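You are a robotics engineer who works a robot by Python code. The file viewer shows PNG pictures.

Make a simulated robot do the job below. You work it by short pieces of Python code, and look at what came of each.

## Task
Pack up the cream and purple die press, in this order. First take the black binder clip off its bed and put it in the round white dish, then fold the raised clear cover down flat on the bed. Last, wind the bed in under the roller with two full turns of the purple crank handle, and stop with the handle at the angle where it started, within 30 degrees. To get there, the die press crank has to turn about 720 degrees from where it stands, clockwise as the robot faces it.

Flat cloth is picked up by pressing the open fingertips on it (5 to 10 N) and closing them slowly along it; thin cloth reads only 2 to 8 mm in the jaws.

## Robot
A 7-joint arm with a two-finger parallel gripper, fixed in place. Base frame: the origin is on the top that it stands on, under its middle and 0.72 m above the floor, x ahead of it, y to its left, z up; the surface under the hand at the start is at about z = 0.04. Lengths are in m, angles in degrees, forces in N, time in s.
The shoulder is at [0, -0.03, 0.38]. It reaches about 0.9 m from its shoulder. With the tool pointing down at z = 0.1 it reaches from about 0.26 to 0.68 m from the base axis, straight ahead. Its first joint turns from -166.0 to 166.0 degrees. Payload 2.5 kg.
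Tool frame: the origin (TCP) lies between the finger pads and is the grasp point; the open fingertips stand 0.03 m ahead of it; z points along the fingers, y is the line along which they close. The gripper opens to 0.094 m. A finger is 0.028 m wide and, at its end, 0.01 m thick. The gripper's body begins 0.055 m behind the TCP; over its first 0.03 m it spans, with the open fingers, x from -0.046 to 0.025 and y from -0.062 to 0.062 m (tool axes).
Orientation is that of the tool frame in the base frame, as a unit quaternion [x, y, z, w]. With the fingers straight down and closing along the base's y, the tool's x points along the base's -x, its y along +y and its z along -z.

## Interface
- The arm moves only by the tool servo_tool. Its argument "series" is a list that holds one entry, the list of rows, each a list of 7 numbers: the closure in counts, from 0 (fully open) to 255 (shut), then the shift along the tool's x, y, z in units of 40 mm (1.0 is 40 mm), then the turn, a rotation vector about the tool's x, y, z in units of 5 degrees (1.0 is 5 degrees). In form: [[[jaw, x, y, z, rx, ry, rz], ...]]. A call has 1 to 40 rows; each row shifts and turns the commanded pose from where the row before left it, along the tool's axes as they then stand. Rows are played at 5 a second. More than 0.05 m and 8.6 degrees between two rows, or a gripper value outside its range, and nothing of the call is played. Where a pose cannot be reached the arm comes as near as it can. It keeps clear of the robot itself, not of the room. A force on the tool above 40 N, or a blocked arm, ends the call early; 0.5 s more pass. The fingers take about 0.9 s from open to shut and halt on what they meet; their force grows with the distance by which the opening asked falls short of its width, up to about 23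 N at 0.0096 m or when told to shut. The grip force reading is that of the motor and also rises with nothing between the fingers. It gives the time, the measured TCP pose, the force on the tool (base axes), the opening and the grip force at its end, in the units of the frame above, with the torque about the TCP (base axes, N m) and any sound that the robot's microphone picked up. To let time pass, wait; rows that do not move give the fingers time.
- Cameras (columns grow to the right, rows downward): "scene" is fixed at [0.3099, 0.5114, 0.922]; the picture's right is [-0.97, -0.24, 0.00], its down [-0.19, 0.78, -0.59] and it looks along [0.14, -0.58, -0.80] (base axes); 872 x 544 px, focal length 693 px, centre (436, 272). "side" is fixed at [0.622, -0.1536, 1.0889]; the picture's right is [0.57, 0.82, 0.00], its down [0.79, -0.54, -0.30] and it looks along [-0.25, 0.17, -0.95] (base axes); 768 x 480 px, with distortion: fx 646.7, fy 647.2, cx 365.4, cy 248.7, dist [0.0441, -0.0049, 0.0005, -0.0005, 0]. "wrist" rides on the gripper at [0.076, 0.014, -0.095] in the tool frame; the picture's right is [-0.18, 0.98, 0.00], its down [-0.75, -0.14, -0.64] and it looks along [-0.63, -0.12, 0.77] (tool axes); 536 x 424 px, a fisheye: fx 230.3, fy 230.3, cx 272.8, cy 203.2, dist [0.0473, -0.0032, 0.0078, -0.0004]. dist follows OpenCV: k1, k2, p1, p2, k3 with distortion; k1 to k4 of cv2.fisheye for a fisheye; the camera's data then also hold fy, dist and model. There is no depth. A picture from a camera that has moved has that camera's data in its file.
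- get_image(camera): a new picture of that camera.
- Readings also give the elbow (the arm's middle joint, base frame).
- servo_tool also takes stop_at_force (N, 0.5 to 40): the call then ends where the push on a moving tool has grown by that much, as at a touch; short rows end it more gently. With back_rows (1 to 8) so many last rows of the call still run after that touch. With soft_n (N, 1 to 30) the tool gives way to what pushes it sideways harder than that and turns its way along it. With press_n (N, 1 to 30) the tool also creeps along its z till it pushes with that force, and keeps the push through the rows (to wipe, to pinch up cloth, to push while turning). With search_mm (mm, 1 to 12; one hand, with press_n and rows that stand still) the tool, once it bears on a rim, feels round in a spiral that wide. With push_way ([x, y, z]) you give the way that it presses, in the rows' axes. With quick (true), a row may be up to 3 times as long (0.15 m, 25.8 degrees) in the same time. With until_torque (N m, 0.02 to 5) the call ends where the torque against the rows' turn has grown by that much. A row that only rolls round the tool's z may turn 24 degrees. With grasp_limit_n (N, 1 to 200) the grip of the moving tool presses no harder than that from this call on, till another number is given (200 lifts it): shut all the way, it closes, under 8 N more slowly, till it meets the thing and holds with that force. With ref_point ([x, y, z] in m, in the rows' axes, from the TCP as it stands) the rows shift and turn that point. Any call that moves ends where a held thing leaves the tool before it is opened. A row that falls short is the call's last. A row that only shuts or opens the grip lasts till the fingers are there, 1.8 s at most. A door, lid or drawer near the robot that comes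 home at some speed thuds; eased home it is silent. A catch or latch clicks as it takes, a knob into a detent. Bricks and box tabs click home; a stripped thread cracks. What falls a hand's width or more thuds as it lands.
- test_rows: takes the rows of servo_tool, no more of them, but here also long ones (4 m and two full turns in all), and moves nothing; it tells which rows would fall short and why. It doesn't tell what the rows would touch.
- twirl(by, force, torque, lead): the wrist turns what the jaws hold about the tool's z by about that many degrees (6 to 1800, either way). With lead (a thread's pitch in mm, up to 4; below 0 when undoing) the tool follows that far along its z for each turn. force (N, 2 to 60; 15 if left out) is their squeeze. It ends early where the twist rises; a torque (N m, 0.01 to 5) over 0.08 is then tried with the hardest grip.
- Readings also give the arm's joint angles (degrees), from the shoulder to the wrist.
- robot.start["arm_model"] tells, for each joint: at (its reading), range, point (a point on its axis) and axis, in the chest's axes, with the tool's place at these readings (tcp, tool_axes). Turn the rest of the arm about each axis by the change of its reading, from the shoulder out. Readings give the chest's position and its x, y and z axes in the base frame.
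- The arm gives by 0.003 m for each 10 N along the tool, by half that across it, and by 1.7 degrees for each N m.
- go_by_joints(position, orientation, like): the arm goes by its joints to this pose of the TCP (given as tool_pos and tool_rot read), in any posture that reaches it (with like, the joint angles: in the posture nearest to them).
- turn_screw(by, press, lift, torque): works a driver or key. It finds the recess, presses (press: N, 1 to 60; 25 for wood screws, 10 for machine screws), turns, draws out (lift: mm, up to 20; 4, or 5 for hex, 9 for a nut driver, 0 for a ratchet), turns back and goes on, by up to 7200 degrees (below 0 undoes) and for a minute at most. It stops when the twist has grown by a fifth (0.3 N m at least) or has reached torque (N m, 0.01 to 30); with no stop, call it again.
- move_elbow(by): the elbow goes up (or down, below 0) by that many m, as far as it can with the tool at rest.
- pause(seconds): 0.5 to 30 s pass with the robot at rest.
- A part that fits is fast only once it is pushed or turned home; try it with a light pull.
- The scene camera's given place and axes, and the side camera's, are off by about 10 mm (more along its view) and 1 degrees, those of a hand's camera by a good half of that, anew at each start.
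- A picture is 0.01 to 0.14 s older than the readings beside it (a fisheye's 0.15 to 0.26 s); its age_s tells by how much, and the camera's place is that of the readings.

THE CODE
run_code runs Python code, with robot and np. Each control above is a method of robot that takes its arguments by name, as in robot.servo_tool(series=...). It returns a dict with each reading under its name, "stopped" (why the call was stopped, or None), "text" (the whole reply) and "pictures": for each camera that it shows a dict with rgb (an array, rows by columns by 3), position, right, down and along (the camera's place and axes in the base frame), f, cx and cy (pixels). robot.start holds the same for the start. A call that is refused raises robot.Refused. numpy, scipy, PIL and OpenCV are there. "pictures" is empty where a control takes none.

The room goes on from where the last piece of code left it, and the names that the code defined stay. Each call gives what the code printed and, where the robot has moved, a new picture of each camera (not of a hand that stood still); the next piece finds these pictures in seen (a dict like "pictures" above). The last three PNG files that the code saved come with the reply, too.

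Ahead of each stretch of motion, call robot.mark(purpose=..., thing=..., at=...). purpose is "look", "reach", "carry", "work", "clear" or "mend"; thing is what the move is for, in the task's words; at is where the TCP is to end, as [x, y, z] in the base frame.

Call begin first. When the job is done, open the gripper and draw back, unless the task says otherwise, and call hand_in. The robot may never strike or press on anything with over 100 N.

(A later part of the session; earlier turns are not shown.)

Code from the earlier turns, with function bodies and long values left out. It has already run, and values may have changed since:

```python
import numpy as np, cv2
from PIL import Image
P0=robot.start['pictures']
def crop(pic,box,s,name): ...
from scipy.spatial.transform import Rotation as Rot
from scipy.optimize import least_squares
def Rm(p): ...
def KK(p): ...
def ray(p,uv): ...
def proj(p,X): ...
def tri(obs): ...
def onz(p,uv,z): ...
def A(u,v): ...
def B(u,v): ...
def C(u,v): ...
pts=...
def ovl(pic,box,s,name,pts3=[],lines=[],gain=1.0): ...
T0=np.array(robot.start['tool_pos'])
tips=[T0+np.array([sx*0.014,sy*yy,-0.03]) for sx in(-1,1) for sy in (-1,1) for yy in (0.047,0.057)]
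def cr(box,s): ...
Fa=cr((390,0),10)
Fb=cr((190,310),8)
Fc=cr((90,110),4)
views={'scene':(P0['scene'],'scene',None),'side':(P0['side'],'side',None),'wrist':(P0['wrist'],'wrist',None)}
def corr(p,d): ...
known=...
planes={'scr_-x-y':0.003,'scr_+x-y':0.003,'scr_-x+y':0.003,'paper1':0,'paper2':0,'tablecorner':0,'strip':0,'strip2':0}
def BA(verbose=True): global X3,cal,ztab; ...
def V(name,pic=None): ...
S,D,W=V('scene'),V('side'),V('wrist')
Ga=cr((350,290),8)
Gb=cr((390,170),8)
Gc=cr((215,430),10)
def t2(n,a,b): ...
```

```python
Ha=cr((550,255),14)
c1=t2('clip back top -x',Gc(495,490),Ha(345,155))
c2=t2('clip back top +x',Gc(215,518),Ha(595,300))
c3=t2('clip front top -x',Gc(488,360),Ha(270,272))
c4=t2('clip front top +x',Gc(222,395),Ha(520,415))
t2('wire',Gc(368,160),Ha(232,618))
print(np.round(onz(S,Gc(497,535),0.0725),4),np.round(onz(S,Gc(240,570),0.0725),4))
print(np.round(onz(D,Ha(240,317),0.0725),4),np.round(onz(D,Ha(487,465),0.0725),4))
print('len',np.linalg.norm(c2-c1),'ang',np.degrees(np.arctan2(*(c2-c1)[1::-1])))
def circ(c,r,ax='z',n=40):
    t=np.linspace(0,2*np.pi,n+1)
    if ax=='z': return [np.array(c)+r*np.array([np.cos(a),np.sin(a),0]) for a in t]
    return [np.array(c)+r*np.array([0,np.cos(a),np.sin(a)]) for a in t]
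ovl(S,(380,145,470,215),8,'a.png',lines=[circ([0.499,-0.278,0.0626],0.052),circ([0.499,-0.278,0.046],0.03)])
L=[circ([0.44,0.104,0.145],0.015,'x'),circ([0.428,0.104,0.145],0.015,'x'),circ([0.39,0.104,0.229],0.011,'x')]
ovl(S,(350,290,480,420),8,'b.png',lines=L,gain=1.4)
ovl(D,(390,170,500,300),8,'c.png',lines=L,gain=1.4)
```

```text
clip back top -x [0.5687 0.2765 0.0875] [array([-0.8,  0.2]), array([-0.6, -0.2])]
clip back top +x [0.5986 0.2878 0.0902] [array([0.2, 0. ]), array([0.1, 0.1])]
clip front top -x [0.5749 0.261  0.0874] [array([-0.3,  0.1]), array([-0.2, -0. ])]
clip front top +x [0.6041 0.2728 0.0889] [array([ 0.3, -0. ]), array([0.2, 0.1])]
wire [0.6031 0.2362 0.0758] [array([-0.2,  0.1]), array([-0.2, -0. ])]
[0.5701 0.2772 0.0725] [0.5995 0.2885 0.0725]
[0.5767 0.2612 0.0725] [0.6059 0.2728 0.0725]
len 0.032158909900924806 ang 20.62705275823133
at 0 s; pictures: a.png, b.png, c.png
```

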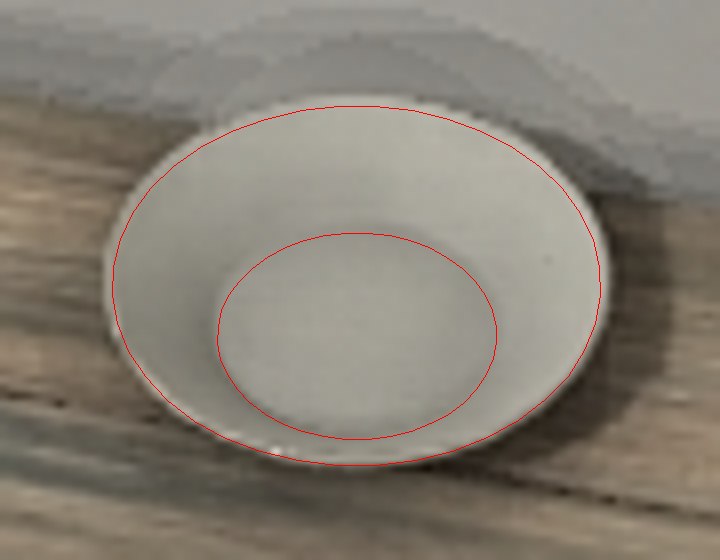

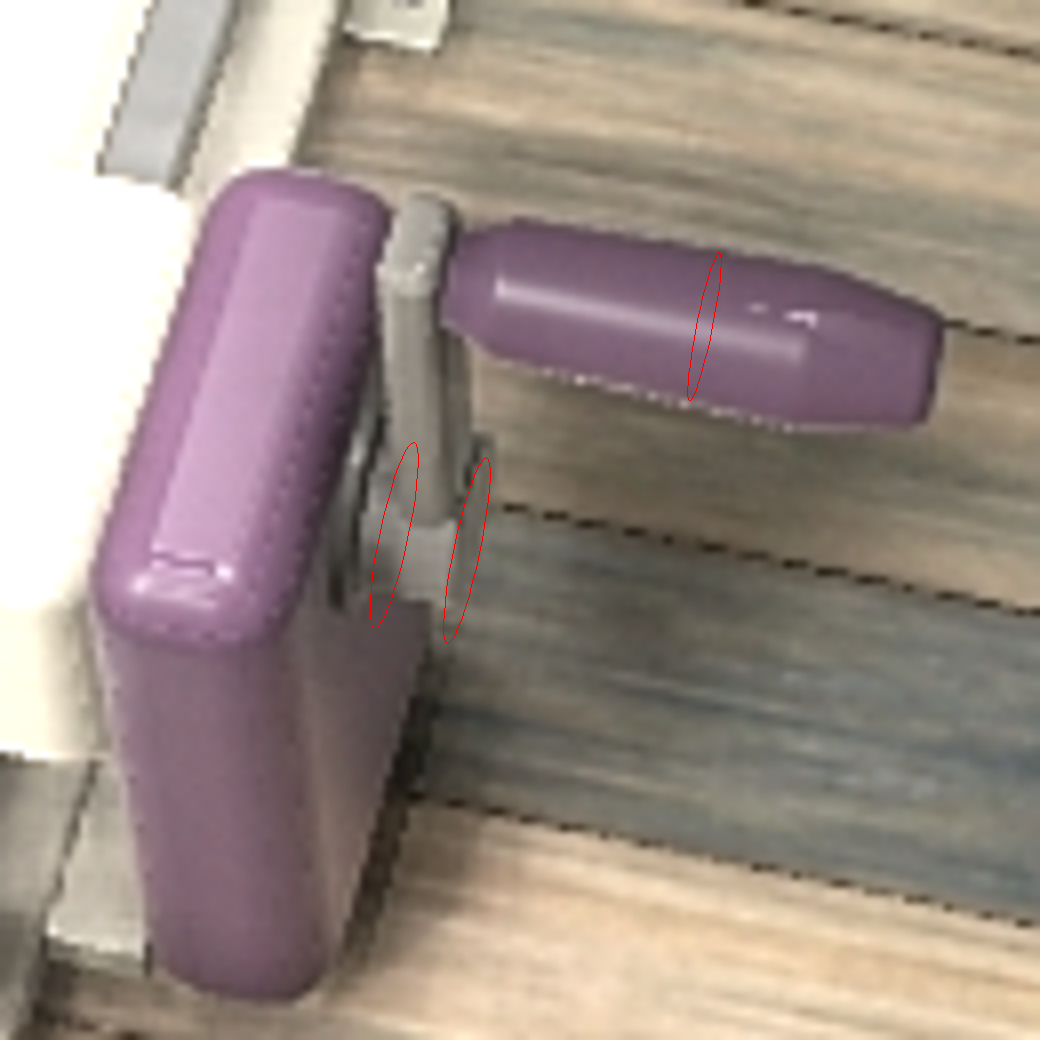

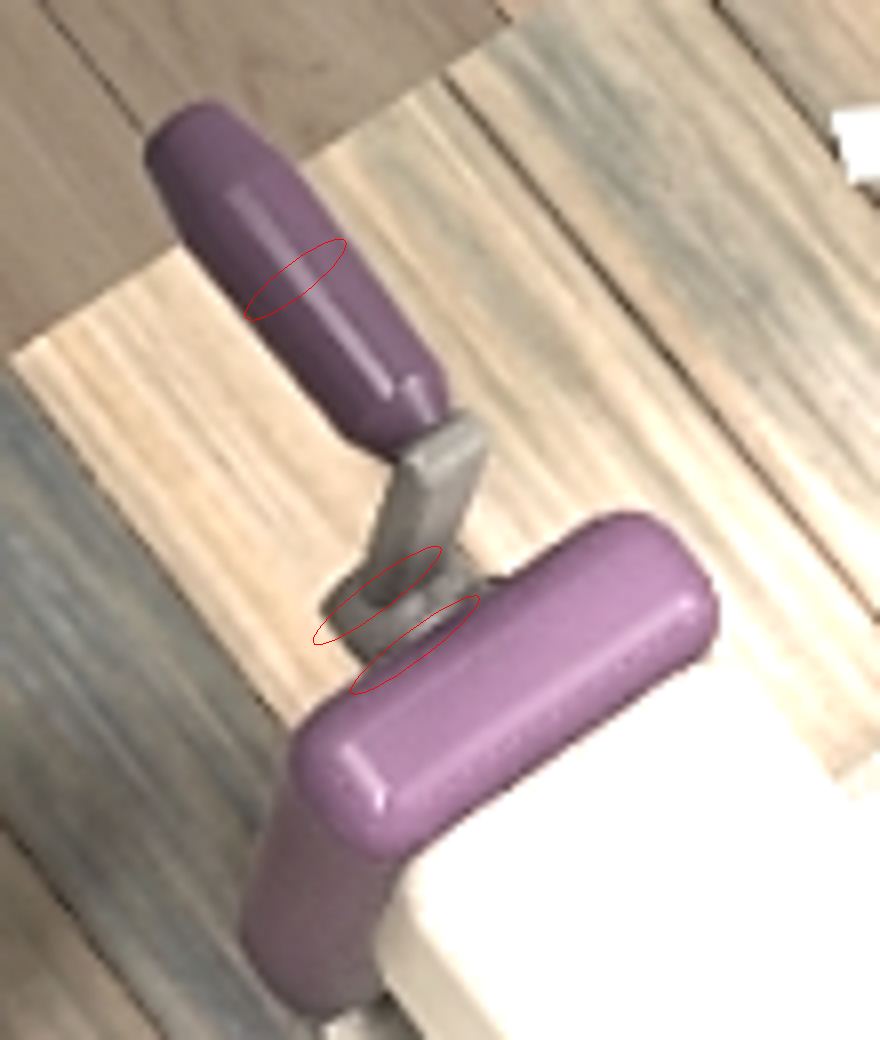

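```python
print('wall base',np.round(onz(S,(520,388),-0.72),3),np.round(onz(S,(500,384),-0.72),3))
print('table back edge',np.round(onz(S,(300,147),ztab),3),np.round(onz(S,(470,173),ztab),3))
from scipy.interpolate import CubicSpline, PchipInterpolator
from scipy.spatial.transform import Slerp
R0=Rot.from_quat([0,1,0,0])
def ori(yaw=0,tilt=0): return Rot.from_euler('z',yaw,degrees=True)*Rot.from_euler('y',-tilt,degrees=True)*R0
cmd={'p':np.array(robot.start['tool_pos']),'R':R0,'jaw':0}
def jaw_for(w): return float(np.clip(255*(1-w/0.094),0,255))
def to_rows(poses,start=None):
    p,R=(cmd['p'],cmd['R']) if start is None else start
    rows=[]
    for q,Q,j in poses:
        d=R.inv().apply(q-p)/0.04; r=np.degrees((R.inv()*Q).as_rotvec())/5
        rows.append([float(j),*map(float,d),*map(float,r)]); p,R=q,Q
    return rows
def path(way,vmax=0.04,wmax=6.5,nmin=3,ramp=3):
    """way: [(pos,Rot,jaw)], smooth spline from the commanded pose, eased at both ends"""
    Wp=[(cmd['p'],cmd['R'],cmd['jaw'])]+[(np.array(p,float),R,j) for p,R,j in way]
    P=np.array([w[0] for w in Wp]); Rs=Rot.concatenate([w[1] for w in Wp]); J=np.array([w[2] for w in Wp],float)
    rv=(Rs*Rs[0].inv()).as_rotvec()
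    seg=[max(np.linalg.norm(P[i+1]-P[i])/vmax,np.degrees((Rs[i].inv()*Rs[i+1]).magnitude())/wmax,1e-3) for i in range(len(P)-1)]
    s=np.r_[0,np.cumsum(seg)]
    fp=PchipInterpolator(s,P); fr=PchipInterpolator(s,rv); fj=PchipInterpolator(s,J)
    u=np.linspace(0,s[-1],400); pp=fp(u); rr=Rot.from_rotvec(fr(u))
    c=np.r_[0,np.cumsum(np.maximum(np.linalg.norm(np.diff(pp,axis=0),axis=1)/vmax,np.degrees((rr[:-1].inv()*rr[1:]).magnitude())/wmax)+1e-9)]
    n=nmin
    while True:
        v=np.array([min(1,(i+1)/(ramp+1),(n-i)/(ramp+1)) for i in range(n)])
        if v.sum()>=c[-1]: break
        n+=1
    uu=np.interp(np.cumsum(v)/v.sum()*c[-1],c,u)
    return [(fp(t),Rot.from_rotvec(fr(t))*Rs[0],float(np.clip(fj(t),0,255))) for t in uu]
last={}
def play(poses,**kw):
    global last
    r=robot.servo_tool(series=[to_rows(poses)],**kw); last=r
    if r['stopped']:
        cmd.update(p=np.array(r['tool_pos']),R=Rot.from_quat(r['tool_rot']),jaw=poses[-1][2])
    else: cmd.update(p=poses[-1][0],R=poses[-1][1],jaw=poses[-1][2])
    print(r['text']); print('err mm',np.round((np.array(r['tool_pos'])-poses[-1][0])*1000,1),'deg',round(np.degrees((Rot.from_quat(r['tool_rot'])*poses[-1][1].inv()).magnitude()),2))
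    return r
Rc=ori(21-90)
print(Rc.as_matrix().round(3))
ps=path([((0.53,0.02,0.36),ori(-35),jaw_for(0.075)),((0.578,0.235,0.27),ori(-65),jaw_for(0.06)),((0.587,0.2747,0.165),Rc,jaw_for(0.058))])
print(len(ps)); print(np.round([p[0] for p in ps],3))
print(robot.test_rows(series=[to_rows(ps+[(np.array([0.587,0.2747,0.105]),Rc,100)])])['text'])
```

```text
wall base [ 0.257 -0.33  -0.72 ] [ 0.31  -0.329 -0.72 ]
table back edge [ 0.74  -0.323  0.042] [ 0.429 -0.332  0.042]
[[-0.358  0.934  0.   ]
 [ 0.934  0.358  0.   ]
 [ 0.     0.    -1.   ]]
19
[[ 0.476 -0.232  0.394]
 [ 0.48  -0.212  0.394]
 [ 0.486 -0.184  0.392]
 [ 0.494 -0.146  0.388]
 [ 0.502 -0.108  0.383]
 [ 0.511 -0.07   0.377]
 [ 0.519 -0.033  0.371]
 [ 0.527  0.005  0.363]
 [ 0.535  0.042  0.355]
 [ 0.543  0.079  0.346]
 [ 0.551  0.116  0.335]
 [ 0.559  0.152  0.322]
 [ 0.567  0.186  0.306]
 [ 0.574  0.219  0.285]
 [ 0.58   0.244  0.257]
 [ 0.584  0.26   0.222]
 [ 0.586  0.269  0.194]
 [ 0.587  0.273  0.175]
 [ 0.587  0.275  0.165]]
every row is in reach
at 0 s; pictures: scene, wrist, side
```

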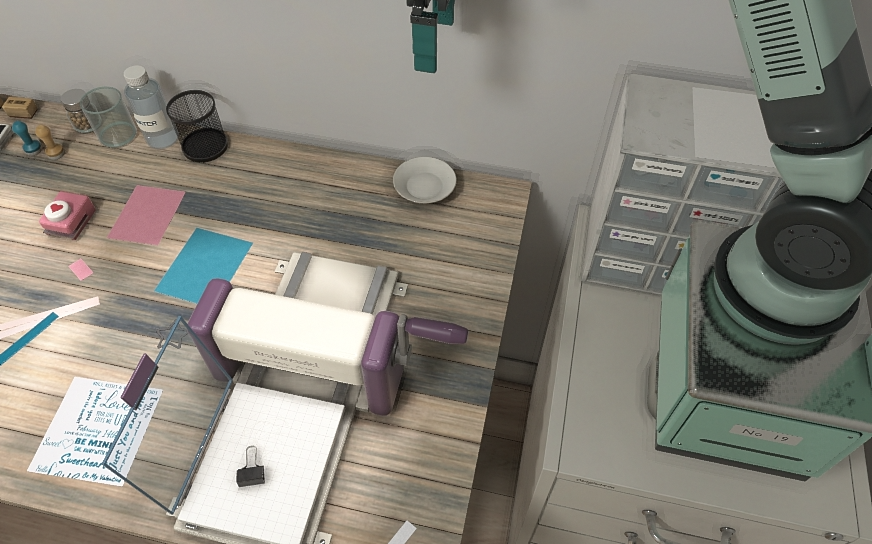

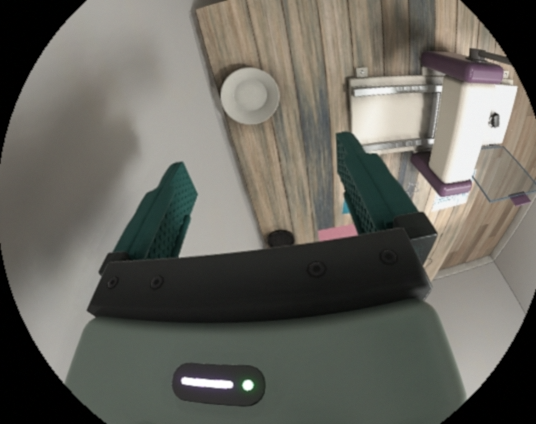

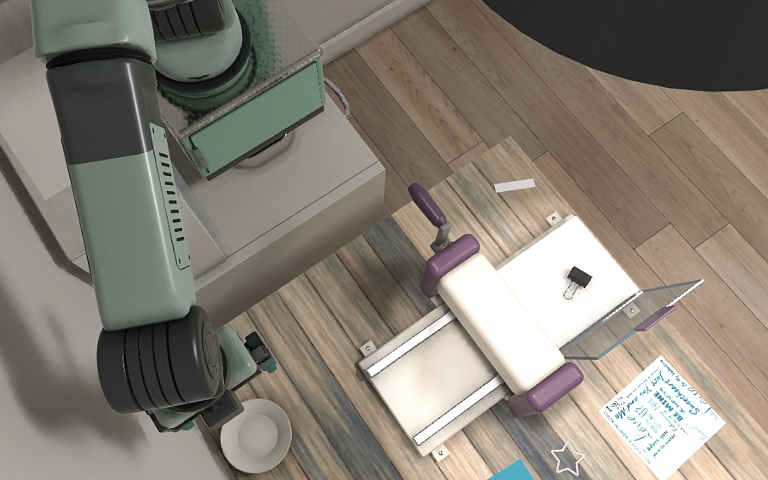

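```python
robot.mark(purpose='reach',thing='black binder clip',at=[0.587,0.2747,0.106])
r=play(ps)
```

```text
t: 4.2
tool_pos: [0.588, 0.2745, 0.1641]
tool_rot: [0.566, 0.825, -0.001, -0.001]
wrist_force: [0.2, -0.3, -0.3]
ft_torque: [0.04, 0.0, 0.01]
opening: 0.0589
grip_force: 0.1
joint angles: [-30.6, 69.4, -8.6, 46.4, 8.8, 65.0, 92.6]
elbow: [0.3087, 0.1433, 0.4755]
joints allow a turn about the tool's z of: [90.0, -290.0]
chest position: [-0.0005, 0.0001, 0.3809]
chest axes: [[1.0, 0.0, 0.0], [0.0, 1.0, 0.0], [0.0, 0.0, 1.0]]
err mm [ 1.  -0.2 -0.9] deg 0.19
at 4 s; pictures: scene, wrist, side
```

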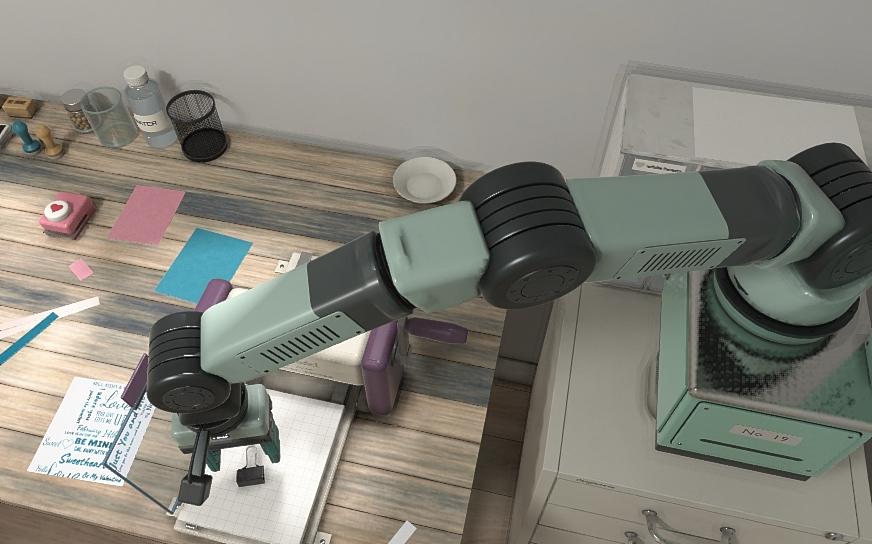

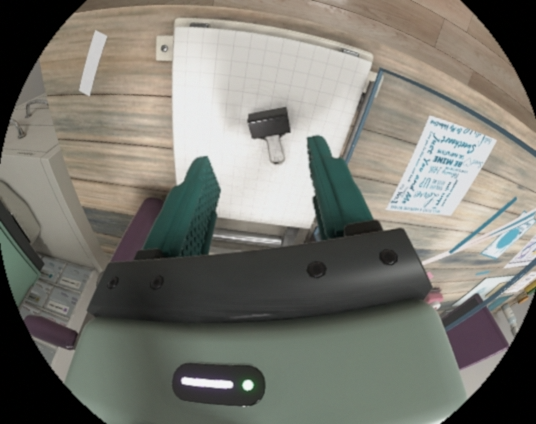

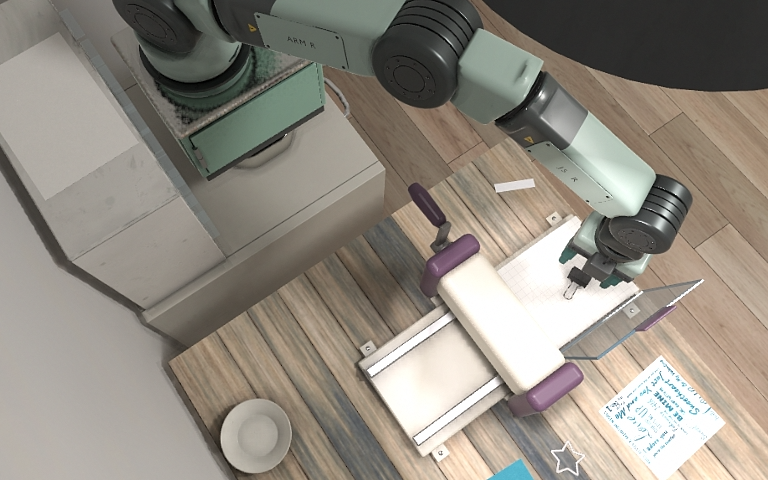

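```python
P1=dict(seen); r1=last
def tipsof(r,w=None):
    w=r['opening'] if w is None else w
    R=Rot.from_quat(r['tool_rot']); p=np.array(r['tool_pos'])
    return [p+R.apply([sx*0.014,sy*(w/2+t),0.03]) for sx in(-1,1) for sy in(-1,1) for t in (0,0.01)]
cl=[c1,c2,c4,c3,c1]
W1=V('wrist',P1['wrist'])
ovl(W1,(140,0,420,240),4,'a.png',tipsof(r1)+[X3['scr_-x+y'],X3['cov_bot+y'],X3['strip'],X3['strip2']],lines=[cl])
ovl(V('scene',P1['scene']),(170,420,310,520),8,'b.png',tipsof(r1),gain=1.3)
ovl(V('side',P1['side']),(540,220,660,320),8,'c.png',tipsof(r1),gain=1.3)
```

```text
at 4 s; pictures: a.png, b.png, c.png
```

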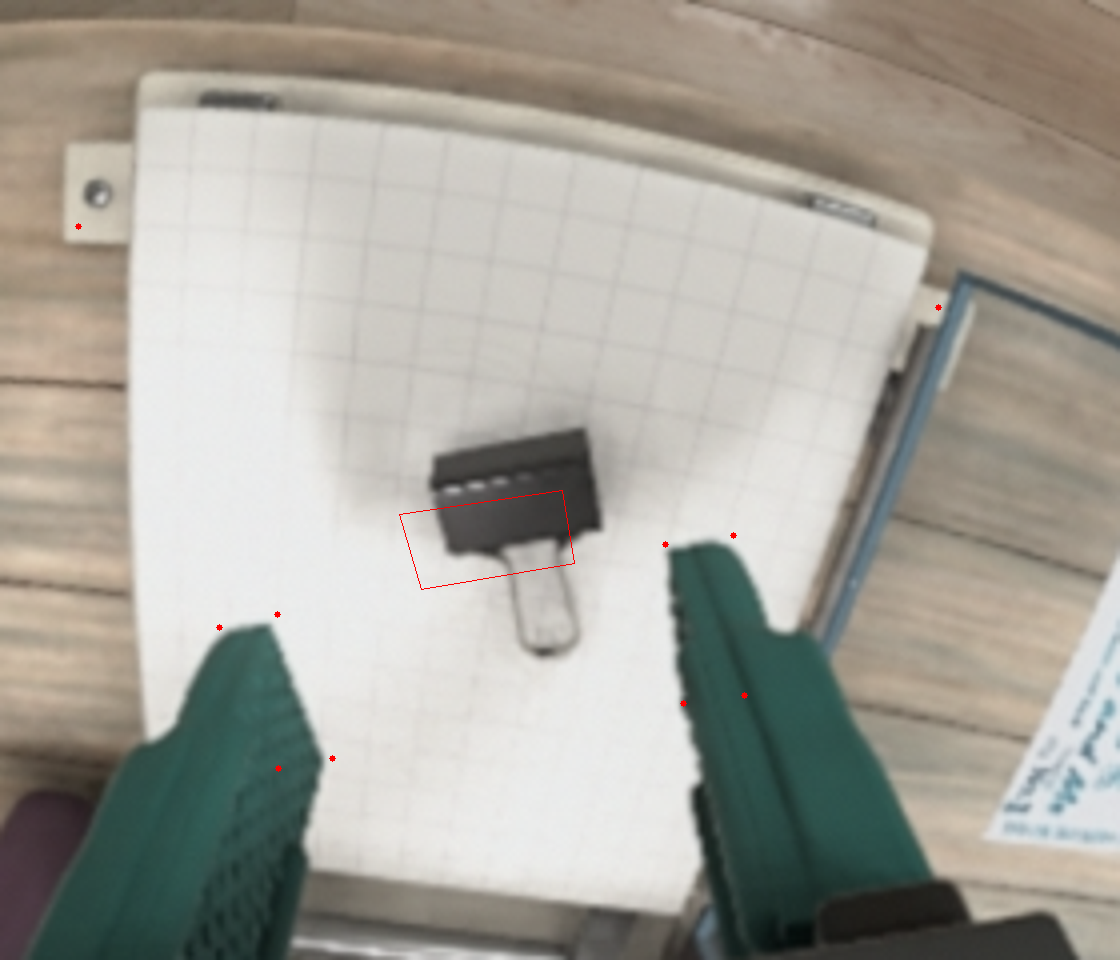

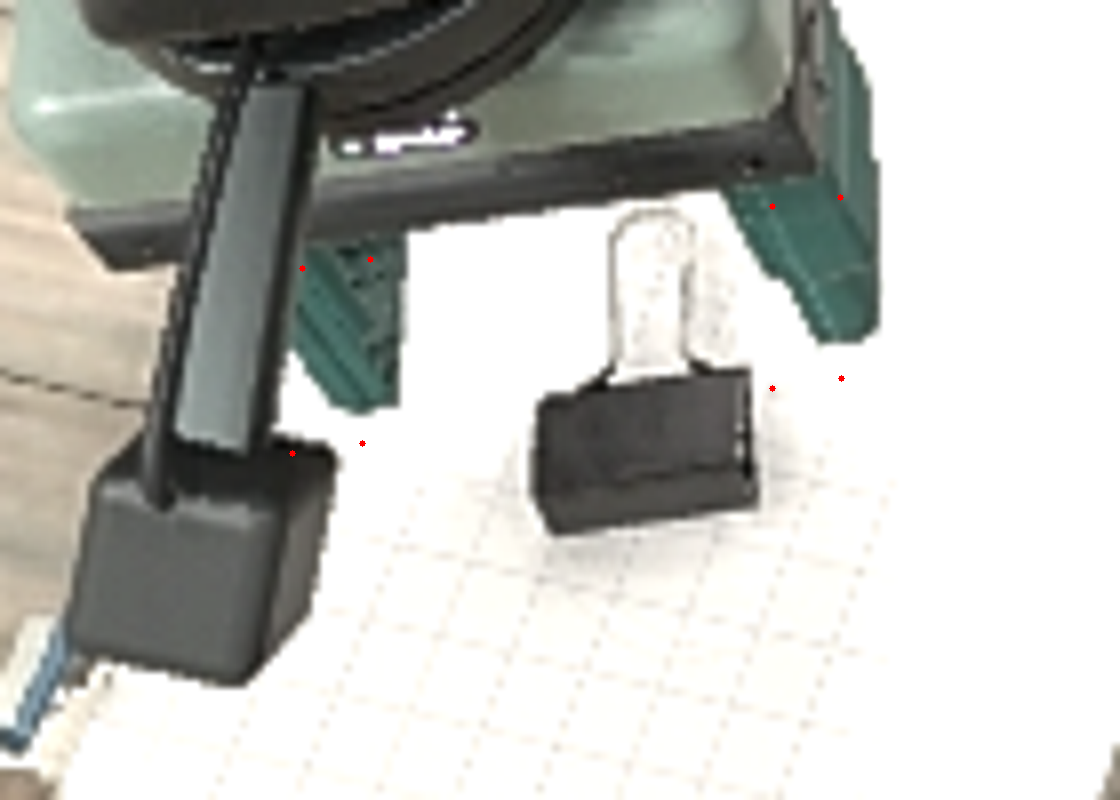

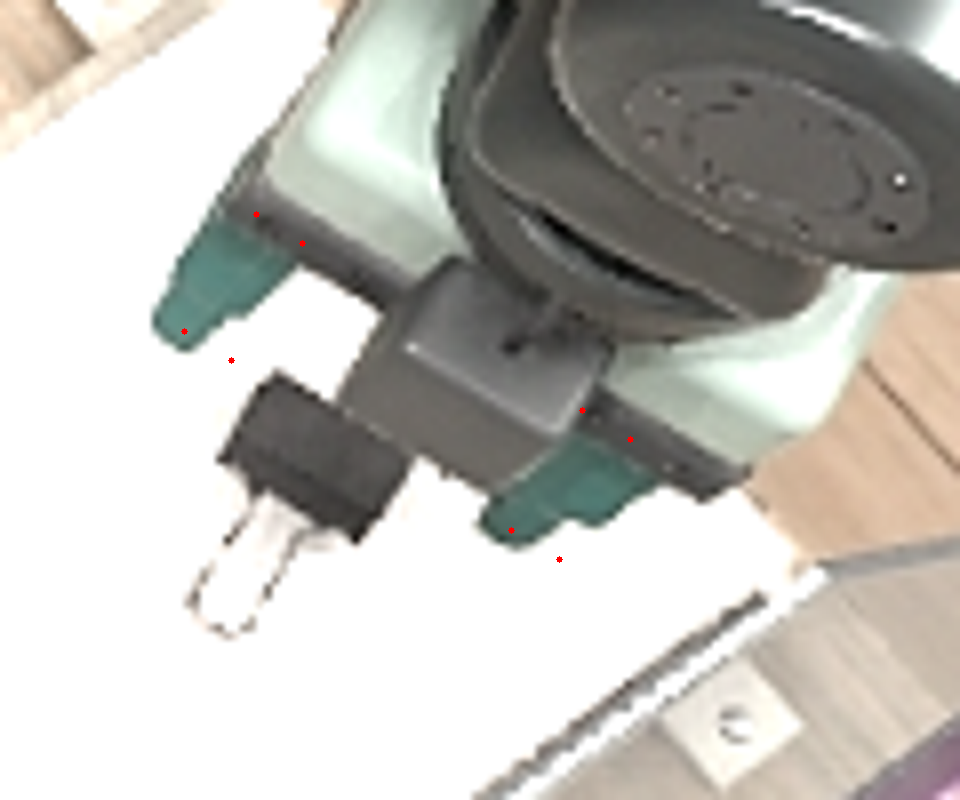

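```python
views['w1']=(P1['wrist'],'wrist',None)
Ia=cr((140,0),4);Ib=cr((170,420),8);Ic=cr((540,220),8)
def tp(r,x,y,z=0.03): return np.array(r['tool_pos'])+Rot.from_quat(r['tool_rot']).apply([x,y,z])
h=r1['opening']/2
known+=[('w1',tp(r1,.014,-h),Ia(271,624),1),('w1',tp(r1,-.014,-h),Ia(323,760),1),('w1',tp(r1,.014,h),Ia(667,548),1),
 ('scene',tp(r1,.014,h),Ib(398,405),.7),('scene',tp(r1,.014,-h),Ib(812,343),.7),
 ('side',tp(r1,-.014,-h),Ic(190,355),.7),('side',tp(r1,-.014,h),Ic(476,527),.7)]
pts['scr_-x+y']['w1']=Ia(97,193); pts['cov_bot+y']['w1']=Ia(963,275)
pts['c1']=dict(scene=Gc(495,490),side=Ha(345,155),w1=Ia(431,487))
pts['c2']=dict(scene=Gc(215,518),side=Ha(595,300),w1=Ia(590,461))
pts['c3']=dict(scene=Gc(488,360),side=Ha(270,272),w1=Ia(449,555))
pts['c4']=dict(scene=Gc(222,395),side=Ha(520,415),w1=Ia(602,530))
pts['wire']=dict(scene=Gc(368,160),side=Ha(232,618),w1=Ia(546,653))
pts['bed+x+y']=dict(scene=A(294,866),side=B(897,396),w1=Ia(927,250))
pts['bed-x+y']=dict(side=B(708,169),w1=Ia(139,107))
pts['bed+x-y']=dict(scene=A(470,461),w1=Ia(680,914))
pts['strip']['w1']=(79.5,91.5); pts['strip2']['w1']=(90,95)
ovl(W1,(20,10,140,130),8,'a.png')
ovl(W1,(380,90,536,260),6,'b.png')
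ovl(W1,(10,290,110,370),8,'c.png',gain=1.5)
pts['strip'].pop('w1');pts['strip2'].pop('w1')
BA()
```

```text
scene [  3.8   0.4 -19.4] [ 0.96 -1.01 -0.79]
side [-1.8 -1.3  0.3] [-0.13  0.05 -0.47]
wrist [6.9 2.  5.9] [ 0.2  -0.42 -0.34]
ztab 0.037227518493050386
scene [ 0.5 -0.5]; scene [ 0.6 -0.5]; scene [ 0.2 -0.9]; side [-0.2 -0.2]; side [-0.  -0.1]; wrist [ 0.  -0.5]; wrist [1.  1.4]; wrist [-0.8 -0.6]; wrist [-0.3  1.6]; w1 [ 1.2 -1.7]; w1 [2.2 0.2]; w1 [-0.8 -0.6]; scene [ 0.9 -0.6]; scene [-0.5  0.1]; side [0.9 0.3]; side [-0.2 -0.2]; 
scr_-x-y [ 0.4869 -0.0609  0.0402] [(-0.0, -0.1), (0.1, 0.2), (0.1, -0.5)]
scr_+x-y [ 0.6825 -0.061   0.0403] [(0.4, 0.0), (0.3, 0.2)]
scr_-x+y [0.4867 0.3292 0.0402] [(0.1, 0.1), (0.3, 0.2), (-0.1, 0.0), (-0.2, 0.0)]
cov_top-y [0.6939 0.1621 0.2324] [(0.2, 0.2), (0.0, 0.0), (-0.1, 0.5)]
cov_top+y [0.6927 0.3471 0.2319] [(-0.6, 0.0), (-0.9, -0.2)]
cov_bot+y [0.6673 0.3461 0.0768] [(0.8, 0.3), (0.2, 0.4), (0.5, -0.1), (0.2, 0.1)]
tab_top-y [0.6989 0.227  0.2542] [(0.1, 0.2), (-0.1, 0.1), (0.1, 0.9)]
tab_top+y [0.6993 0.2835 0.2504] [(0.1, -0.2), (0.5, 0.1), (0.0, -1.7)]
hand_end [0.3567 0.1088 0.2277] [(-0.2, 0.0), (-0.2, -0.1)]
clip [0.5921 0.2814 0.0774] [(0.2, 0.0), (0.1, 0.0), (-0.1, 0.3)]
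dish [ 0.5    -0.2782  0.0582] [(-0.4, 0.1), (0.0, -0.5), (-0.6, 0.2)]
paper1 [0.7732 0.1809 0.0374] [(0.4, 0.1), (0.3, 0.3)]
paper2 [0.7638 0.3192 0.0371] [(-0.3, -0.1), (-0.2, -0.2)]
tablecorner [ 0.3204 -0.334   0.0372] [(-0.3, 0.1), (-0.2, -0.3)]
strip [0.3902 0.2798 0.037 ] [(-0.6, -0.1), (-0.5, -0.7)]
strip2 [0.3772 0.2867 0.0372] [(0.0, -0.0), (0.0, -0.0)]
c1 [0.5738 0.2827 0.0846] [(-1.6, -0.6), (-0.2, 0.4), (-0.6, -0.4)]
c2 [0.6031 0.2942 0.0876] [(0.2, -0.5), (0.2, 0.1), (-0.0, -0.3)]
c3 [0.5795 0.2676 0.0829] [(-0.5, 0.3), (-0.1, 0.3), (-0.4, 0.1)]
c4 [0.6088 0.2795 0.0852] [(0.1, 0.1), (0.4, 0.2), (-0.1, 0.1)]
wire [0.6065 0.2424 0.0725] [(0.4, 0.2), (-0.4, -0.6), (1.6, 0.2)]
bed+x+y [0.664  0.3482 0.0636] [(-0.3, 0.5), (-0.5, -0.3), (0.1, 0.3)]
bed-x+y [0.5077 0.3486 0.0696] [(-0.0, -0.5), (0.2, 0.1)]
bed+x-y [0.6608 0.1624 0.0709] [(0.1, 0.0), (0.1, 0.0)]
at 4 s; pictures: a.png, b.png, c.png
```

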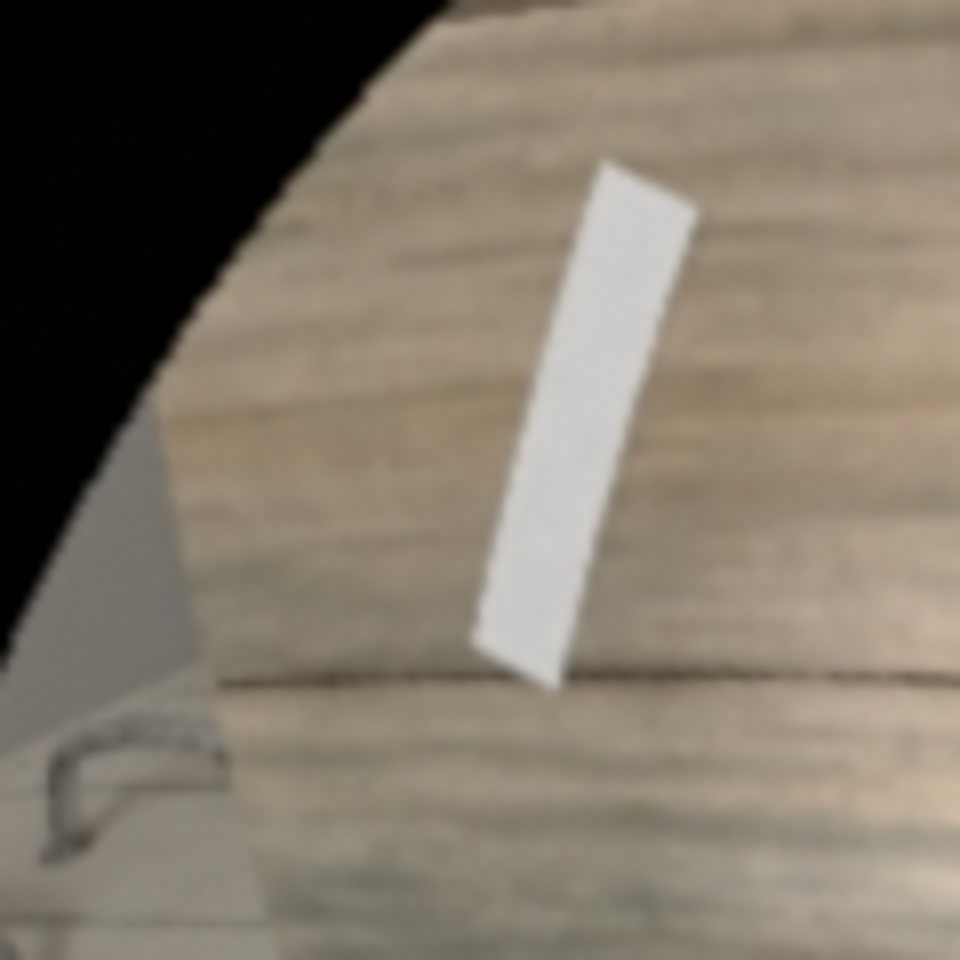

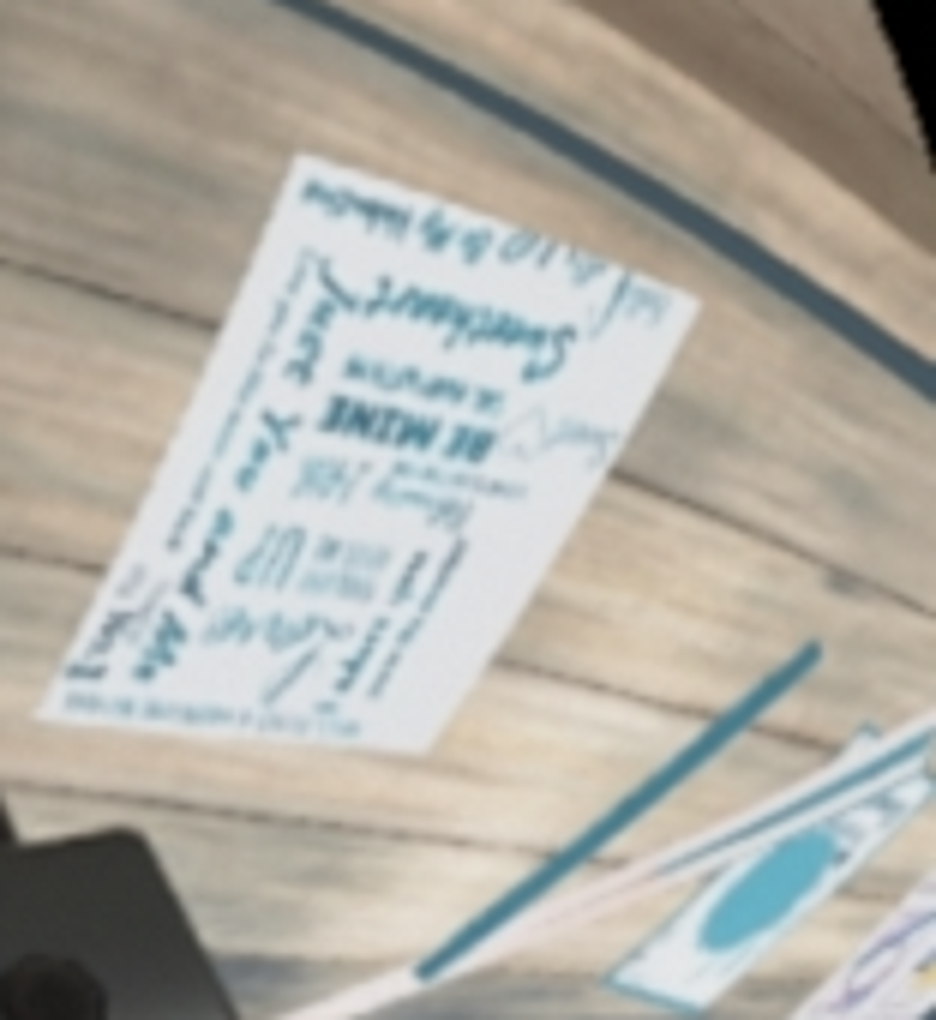

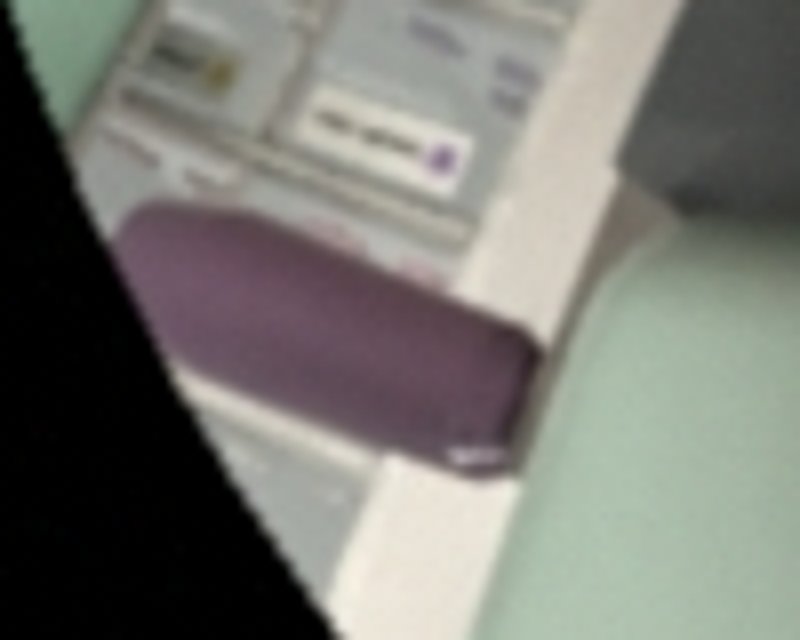

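```python
Ja=cr((20,10),8);Jb=cr((380,90),6)
pts['strip']['w1']=Ja(557,692); pts['strip2']['w1']=Ja(471,641)
pts['paper1']['w1']=Jb(33,715); pts['paper2']['w1']=Jb(298,153)
BA(False)
cc=np.mean([X3[k] for k in('c1','c2','c3','c4')],axis=0); print(cc,ztab,X3['bed-x+y'],X3['bed+x-y'],X3['dish'])
g=np.array([cc[0]-0.0005,cc[1],0.1045])
robot.mark(purpose='reach',thing='black binder clip',at=g.tolist())
ps=path([(g+[0,0,0.03],Rc,cmd['jaw']),(g,Rc,cmd['jaw'])],vmax=0.016,ramp=2)
r=play(ps)
if not r['stopped']:
    r=play([(g,Rc,255)],grasp_limit_n=12)
```

```text
[0.59126555 0.28095093 0.08484058] 0.03644273349250857 [0.50735371 0.34881006 0.06924   ] [0.66055681 0.16274308 0.07135178] [ 0.49986417 -0.27833735  0.05742234]
t: 5.7
tool_pos: [0.5921, 0.2806, 0.1047]
tool_rot: [0.566, 0.825, -0.001, -0.001]
wrist_force: [-0.2, 0.5, 0.7]
ft_torque: [0.03, 0.0, -0.01]
opening: 0.0589
grip_force: 0.1
joint angles: [-30.5, 77.1, -8.4, 40.8, 9.2, 62.7, 93.2]
elbow: [0.3206, 0.1506, 0.4255]
joints allow a turn about the tool's z of: [90.0, -280.0]
chest position: [-0.0005, 0.0001, 0.3809]
chest axes: [[1.0, 0.0, 0.0], [0.0, 1.0, 0.0], [0.0, 0.0, 1.0]]
err mm [ 1.3 -0.4  0.2] deg 0.19
t: 7.5
tool_pos: [0.5922, 0.2805, 0.1047]
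tool_rot: [0.566, 0.825, 0.0, -0.001]
wrist_force: [0.5, 0.7, -0.3]
mean force: [-0.14, 0.25, 0.48]
ft_torque: [0.0, -0.02, 0.02]
opening: 0.0313
grip_force: 10.8
joint angles: [-30.5, 77.0, -8.4, 40.9, 9.2, 62.6, 93.2]
elbow: [0.3206, 0.1506, 0.4255]
joints allow a turn about the tool's z of: [90.0, -280.0]
chest position: [-0.0005, 0.0001, 0.3809]
chest axes: [[1.0, 0.0, 0.0], [0.0, 1.0, 0.0], [0.0, 0.0, 1.0]]
err mm [ 1.4 -0.5  0.2] deg 0.15
at 8 s; pictures: scene, wrist, side
```

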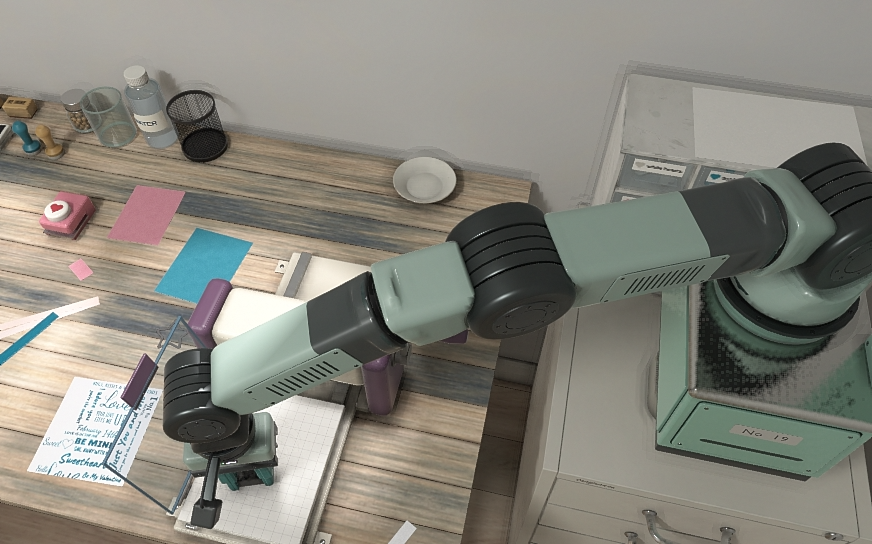

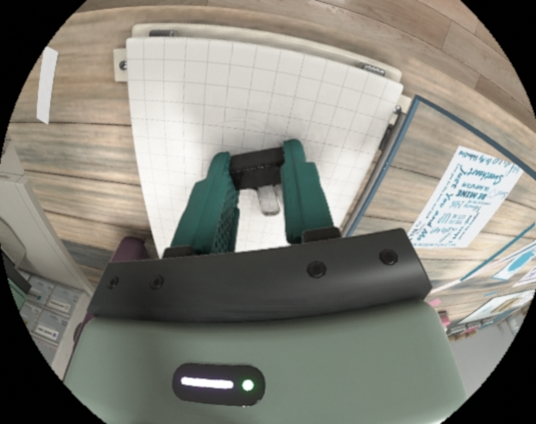

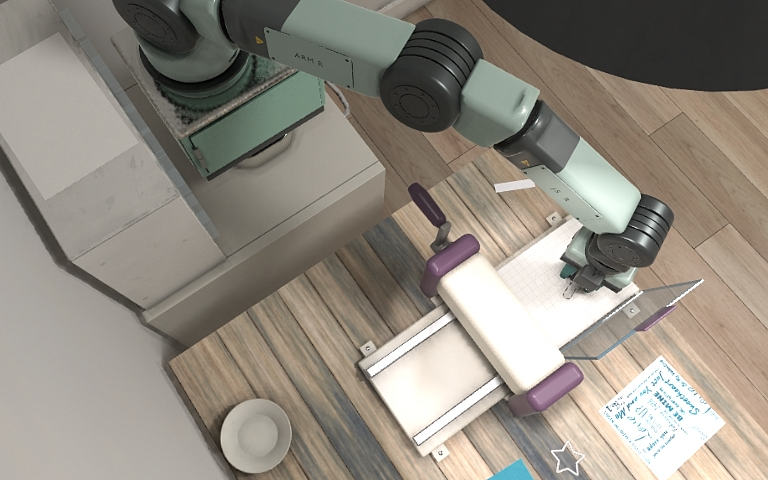

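```python
P2=dict(seen); r2=last
Rd=Rc*Rot.from_euler('y',-8,degrees=True)
print(Rd.as_matrix().round(3))
assert Rd.apply([0,0,1])[1]<0
dc=np.array([0.500,-0.2783,0.0])
tipxy=dc+0.006*Rc.apply([1,0,0])
def dish_tcp(ztip): return np.array([tipxy[0],tipxy[1],ztip])-Rd.apply([0,0,0.03])
pre=dish_tcp(0.075)
ps=path([(g+[-0.001,0,0.06],Rc,255),((0.578,0.225,0.255),Rc,255),((0.555,0.08,0.285),Rc,255),((0.52,-0.12,0.255),Rc*Rot.from_euler('y',-4,degrees=True),255),(pre+[0,0.02,0.07],Rd,255),(pre,Rd,255)])
print(len(ps)); print(np.round([p[0] for p in ps],3))
print(robot.test_rows(series=[to_rows(ps)])['text'])
robot.mark(purpose='carry',thing='black binder clip to the round white dish',at=dish_tcp(0.047).tolist())
r=play(ps)
```

```text
[[-0.355  0.934  0.05 ]
 [ 0.924  0.358 -0.13 ]
 [-0.139  0.    -0.99 ]]
22
[[ 0.591  0.281  0.114]
 [ 0.59   0.281  0.134]
 [ 0.59   0.281  0.164]
 [ 0.587  0.271  0.202]
 [ 0.583  0.249  0.235]
 [ 0.577  0.217  0.259]
 [ 0.57   0.18   0.271]
 [ 0.565  0.141  0.279]
 [ 0.559  0.102  0.284]
 [ 0.552  0.063  0.285]
 [ 0.545  0.024  0.282]
 [ 0.539 -0.015  0.277]
 [ 0.532 -0.054  0.27 ]
 [ 0.525 -0.092  0.262]
 [ 0.518 -0.13   0.252]
 [ 0.511 -0.167  0.238]
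 [ 0.504 -0.201  0.219]
 [ 0.498 -0.233  0.195]
 [ 0.496 -0.255  0.163]
 [ 0.496 -0.264  0.134]
 [ 0.496 -0.268  0.115]
 [ 0.496 -0.269  0.105]]
every row is in reach
t: 12.3
tool_pos: [0.4952, -0.2687, 0.1037]
tool_rot: [0.566, 0.822, -0.041, 0.056]
wrist_force: [0.2, 0.6, 0.1]
ft_torque: [-0.01, 0.04, -0.01]
opening: 0.0313
grip_force: 11.3
joint angles: [15.9, 55.9, -11.3, 91.5, 7.4, 28.1, 40.7]
elbow: [0.308, -0.1246, 0.5571]
joints allow a turn about the tool's z of: [170.0, -260.0]
chest position: [-0.0005, 0.0001, 0.3809]
chest axes: [[1.0, 0.0, 0.0], [0.0, 1.0, 0.0], [0.0, 0.0, 1.0]]
err mm [-1.2  0.1 -1. ] deg 0.26
at 12 s; pictures: scene, wrist, side
```

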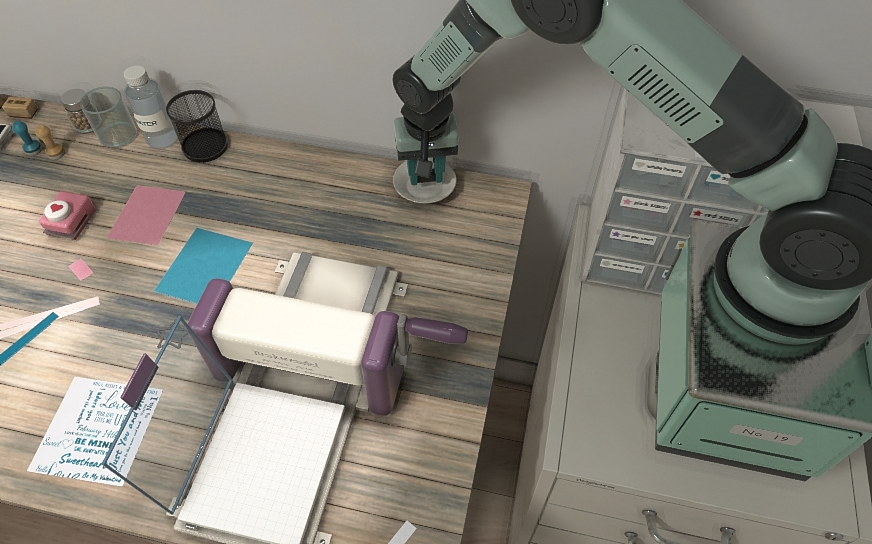

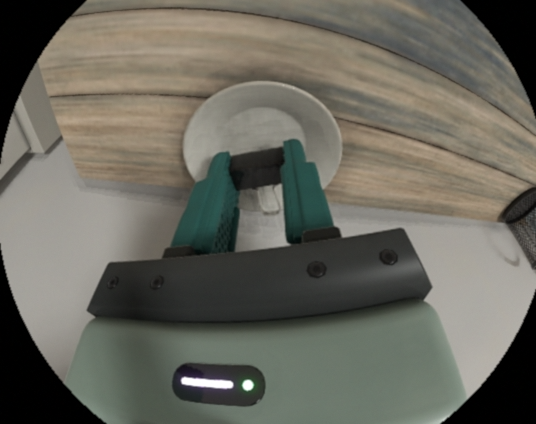

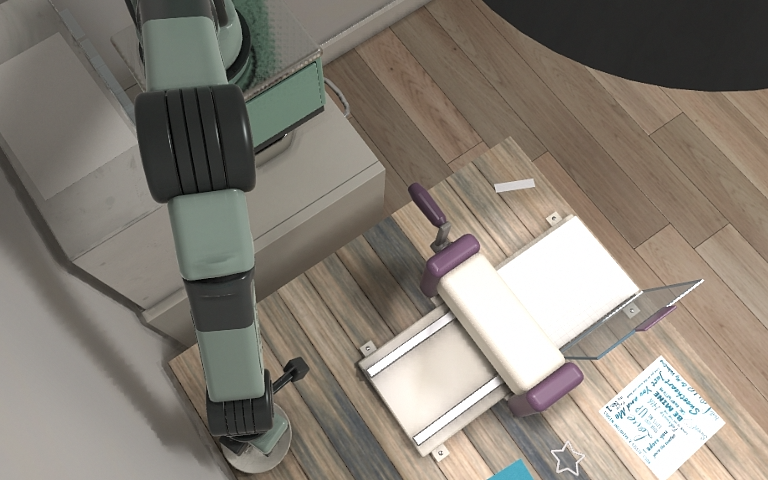

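```python
P3=dict(seen); r3=last
W3=V('wrist',P3['wrist'])
L=[circ([0.5,-0.2783,0.0574],0.0545),circ([0.5,-0.2783,0.041],0.031)]
ovl(W3,(170,70,360,230),6,'a.png',lines=L,gain=1.3)
ovl(V('scene'),(380,145,470,215),8,'b.png',lines=L)
ovl(V('side',P2['side']),(210,390,300,480),8,'c.png',lines=L)
```

```text
at 12 s; pictures: a.png, b.png, c.png
```

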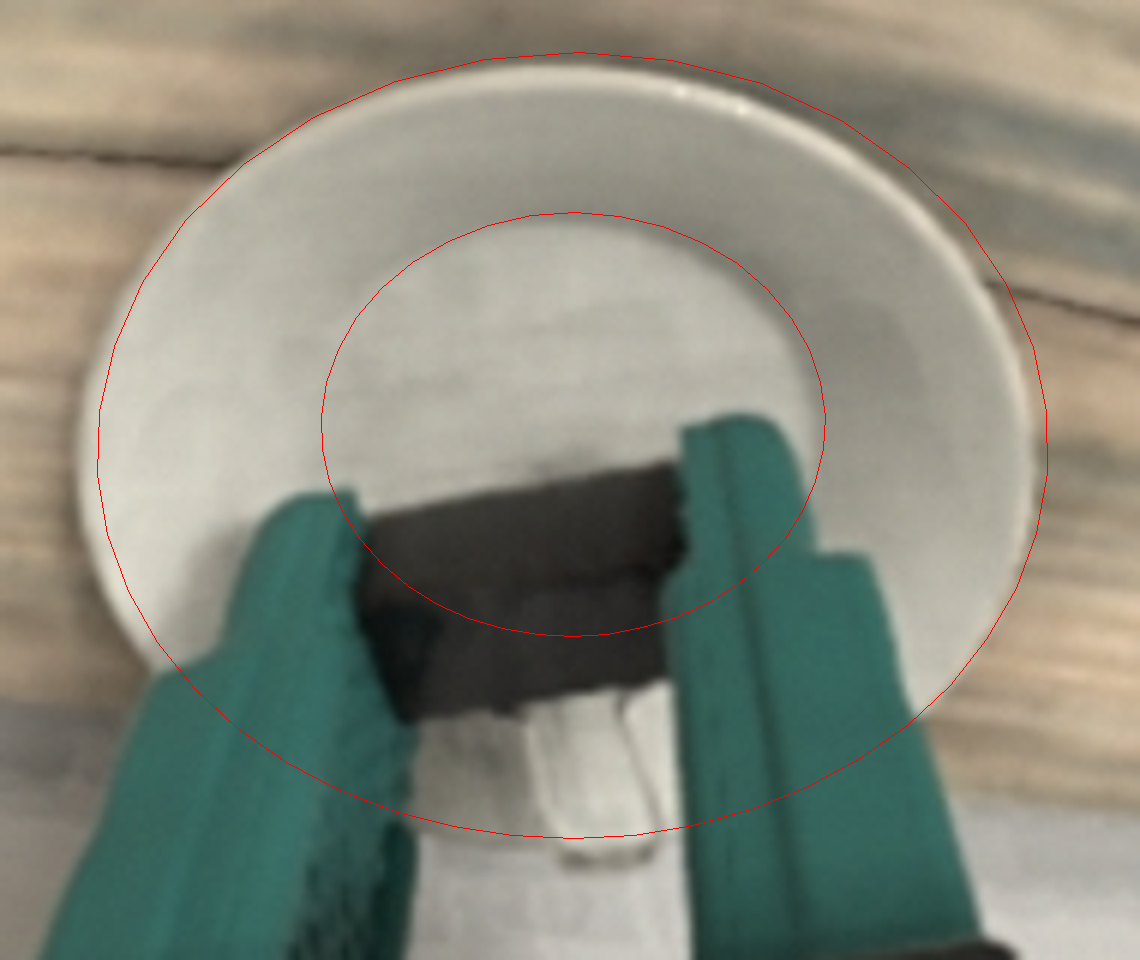

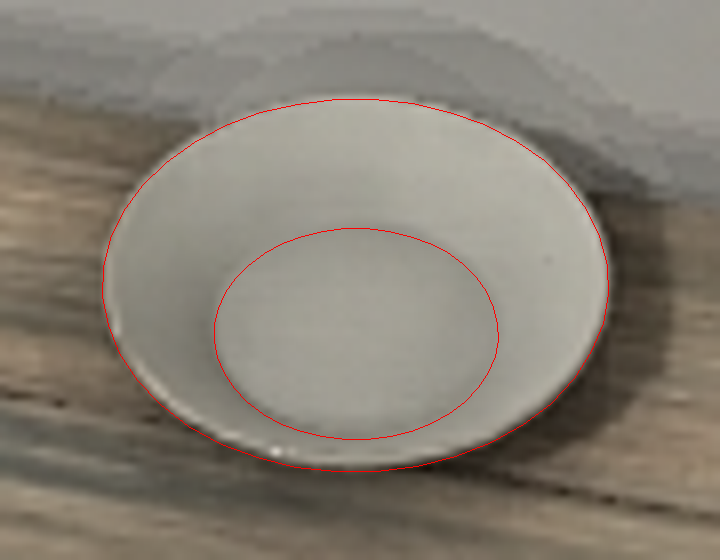

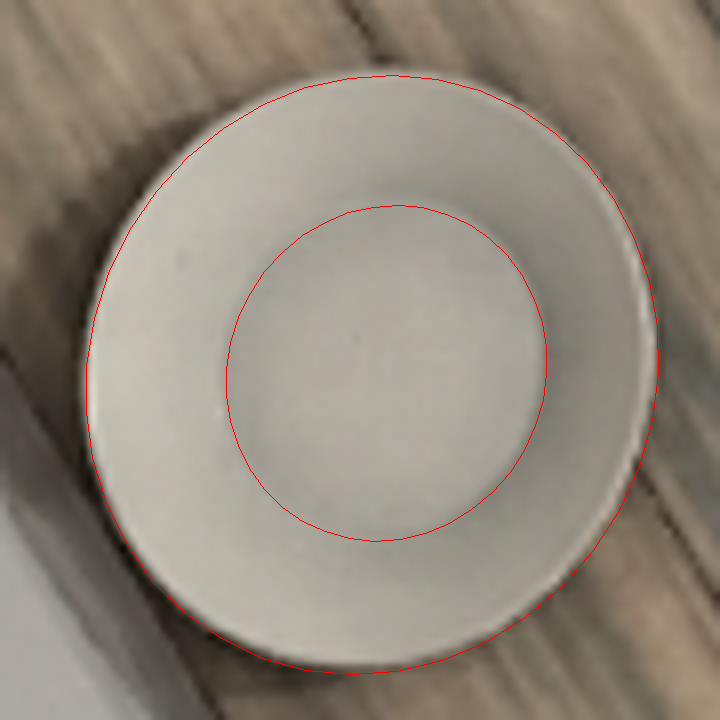

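```python
ps=path([(dish_tcp(0.045),Rd,255)],vmax=0.005,ramp=1)
r=play(ps,stop_at_force=2.5)
```

```text
t: 14.4
tool_pos: [0.495, -0.2699, 0.0789]
tool_rot: [0.566, 0.822, -0.041, 0.056]
wrist_force: [0.0, 0.6, 1.3]
ft_torque: [0.02, 0.0, -0.01]
opening: 0.0313
grip_force: 11.3
joint angles: [16.2, 59.0, -10.9, 90.3, 7.8, 26.3, 40.7]
elbow: [0.3181, -0.1289, 0.5364]
joints allow a turn about the tool's z of: [170.0, -270.0]
chest position: [-0.0005, 0.0001, 0.3809]
chest axes: [[1.0, 0.0, 0.0], [0.0, 1.0, 0.0], [0.0, 0.0, 1.0]]
stopped in row 8: the force on the tool changed by as much as was asked; the commanded pose now lies on the row's line, as far along as the tool got
err mm [-1.4 -1.1  4.2] deg 0.26
at 14 s; pictures: scene, wrist, side
```

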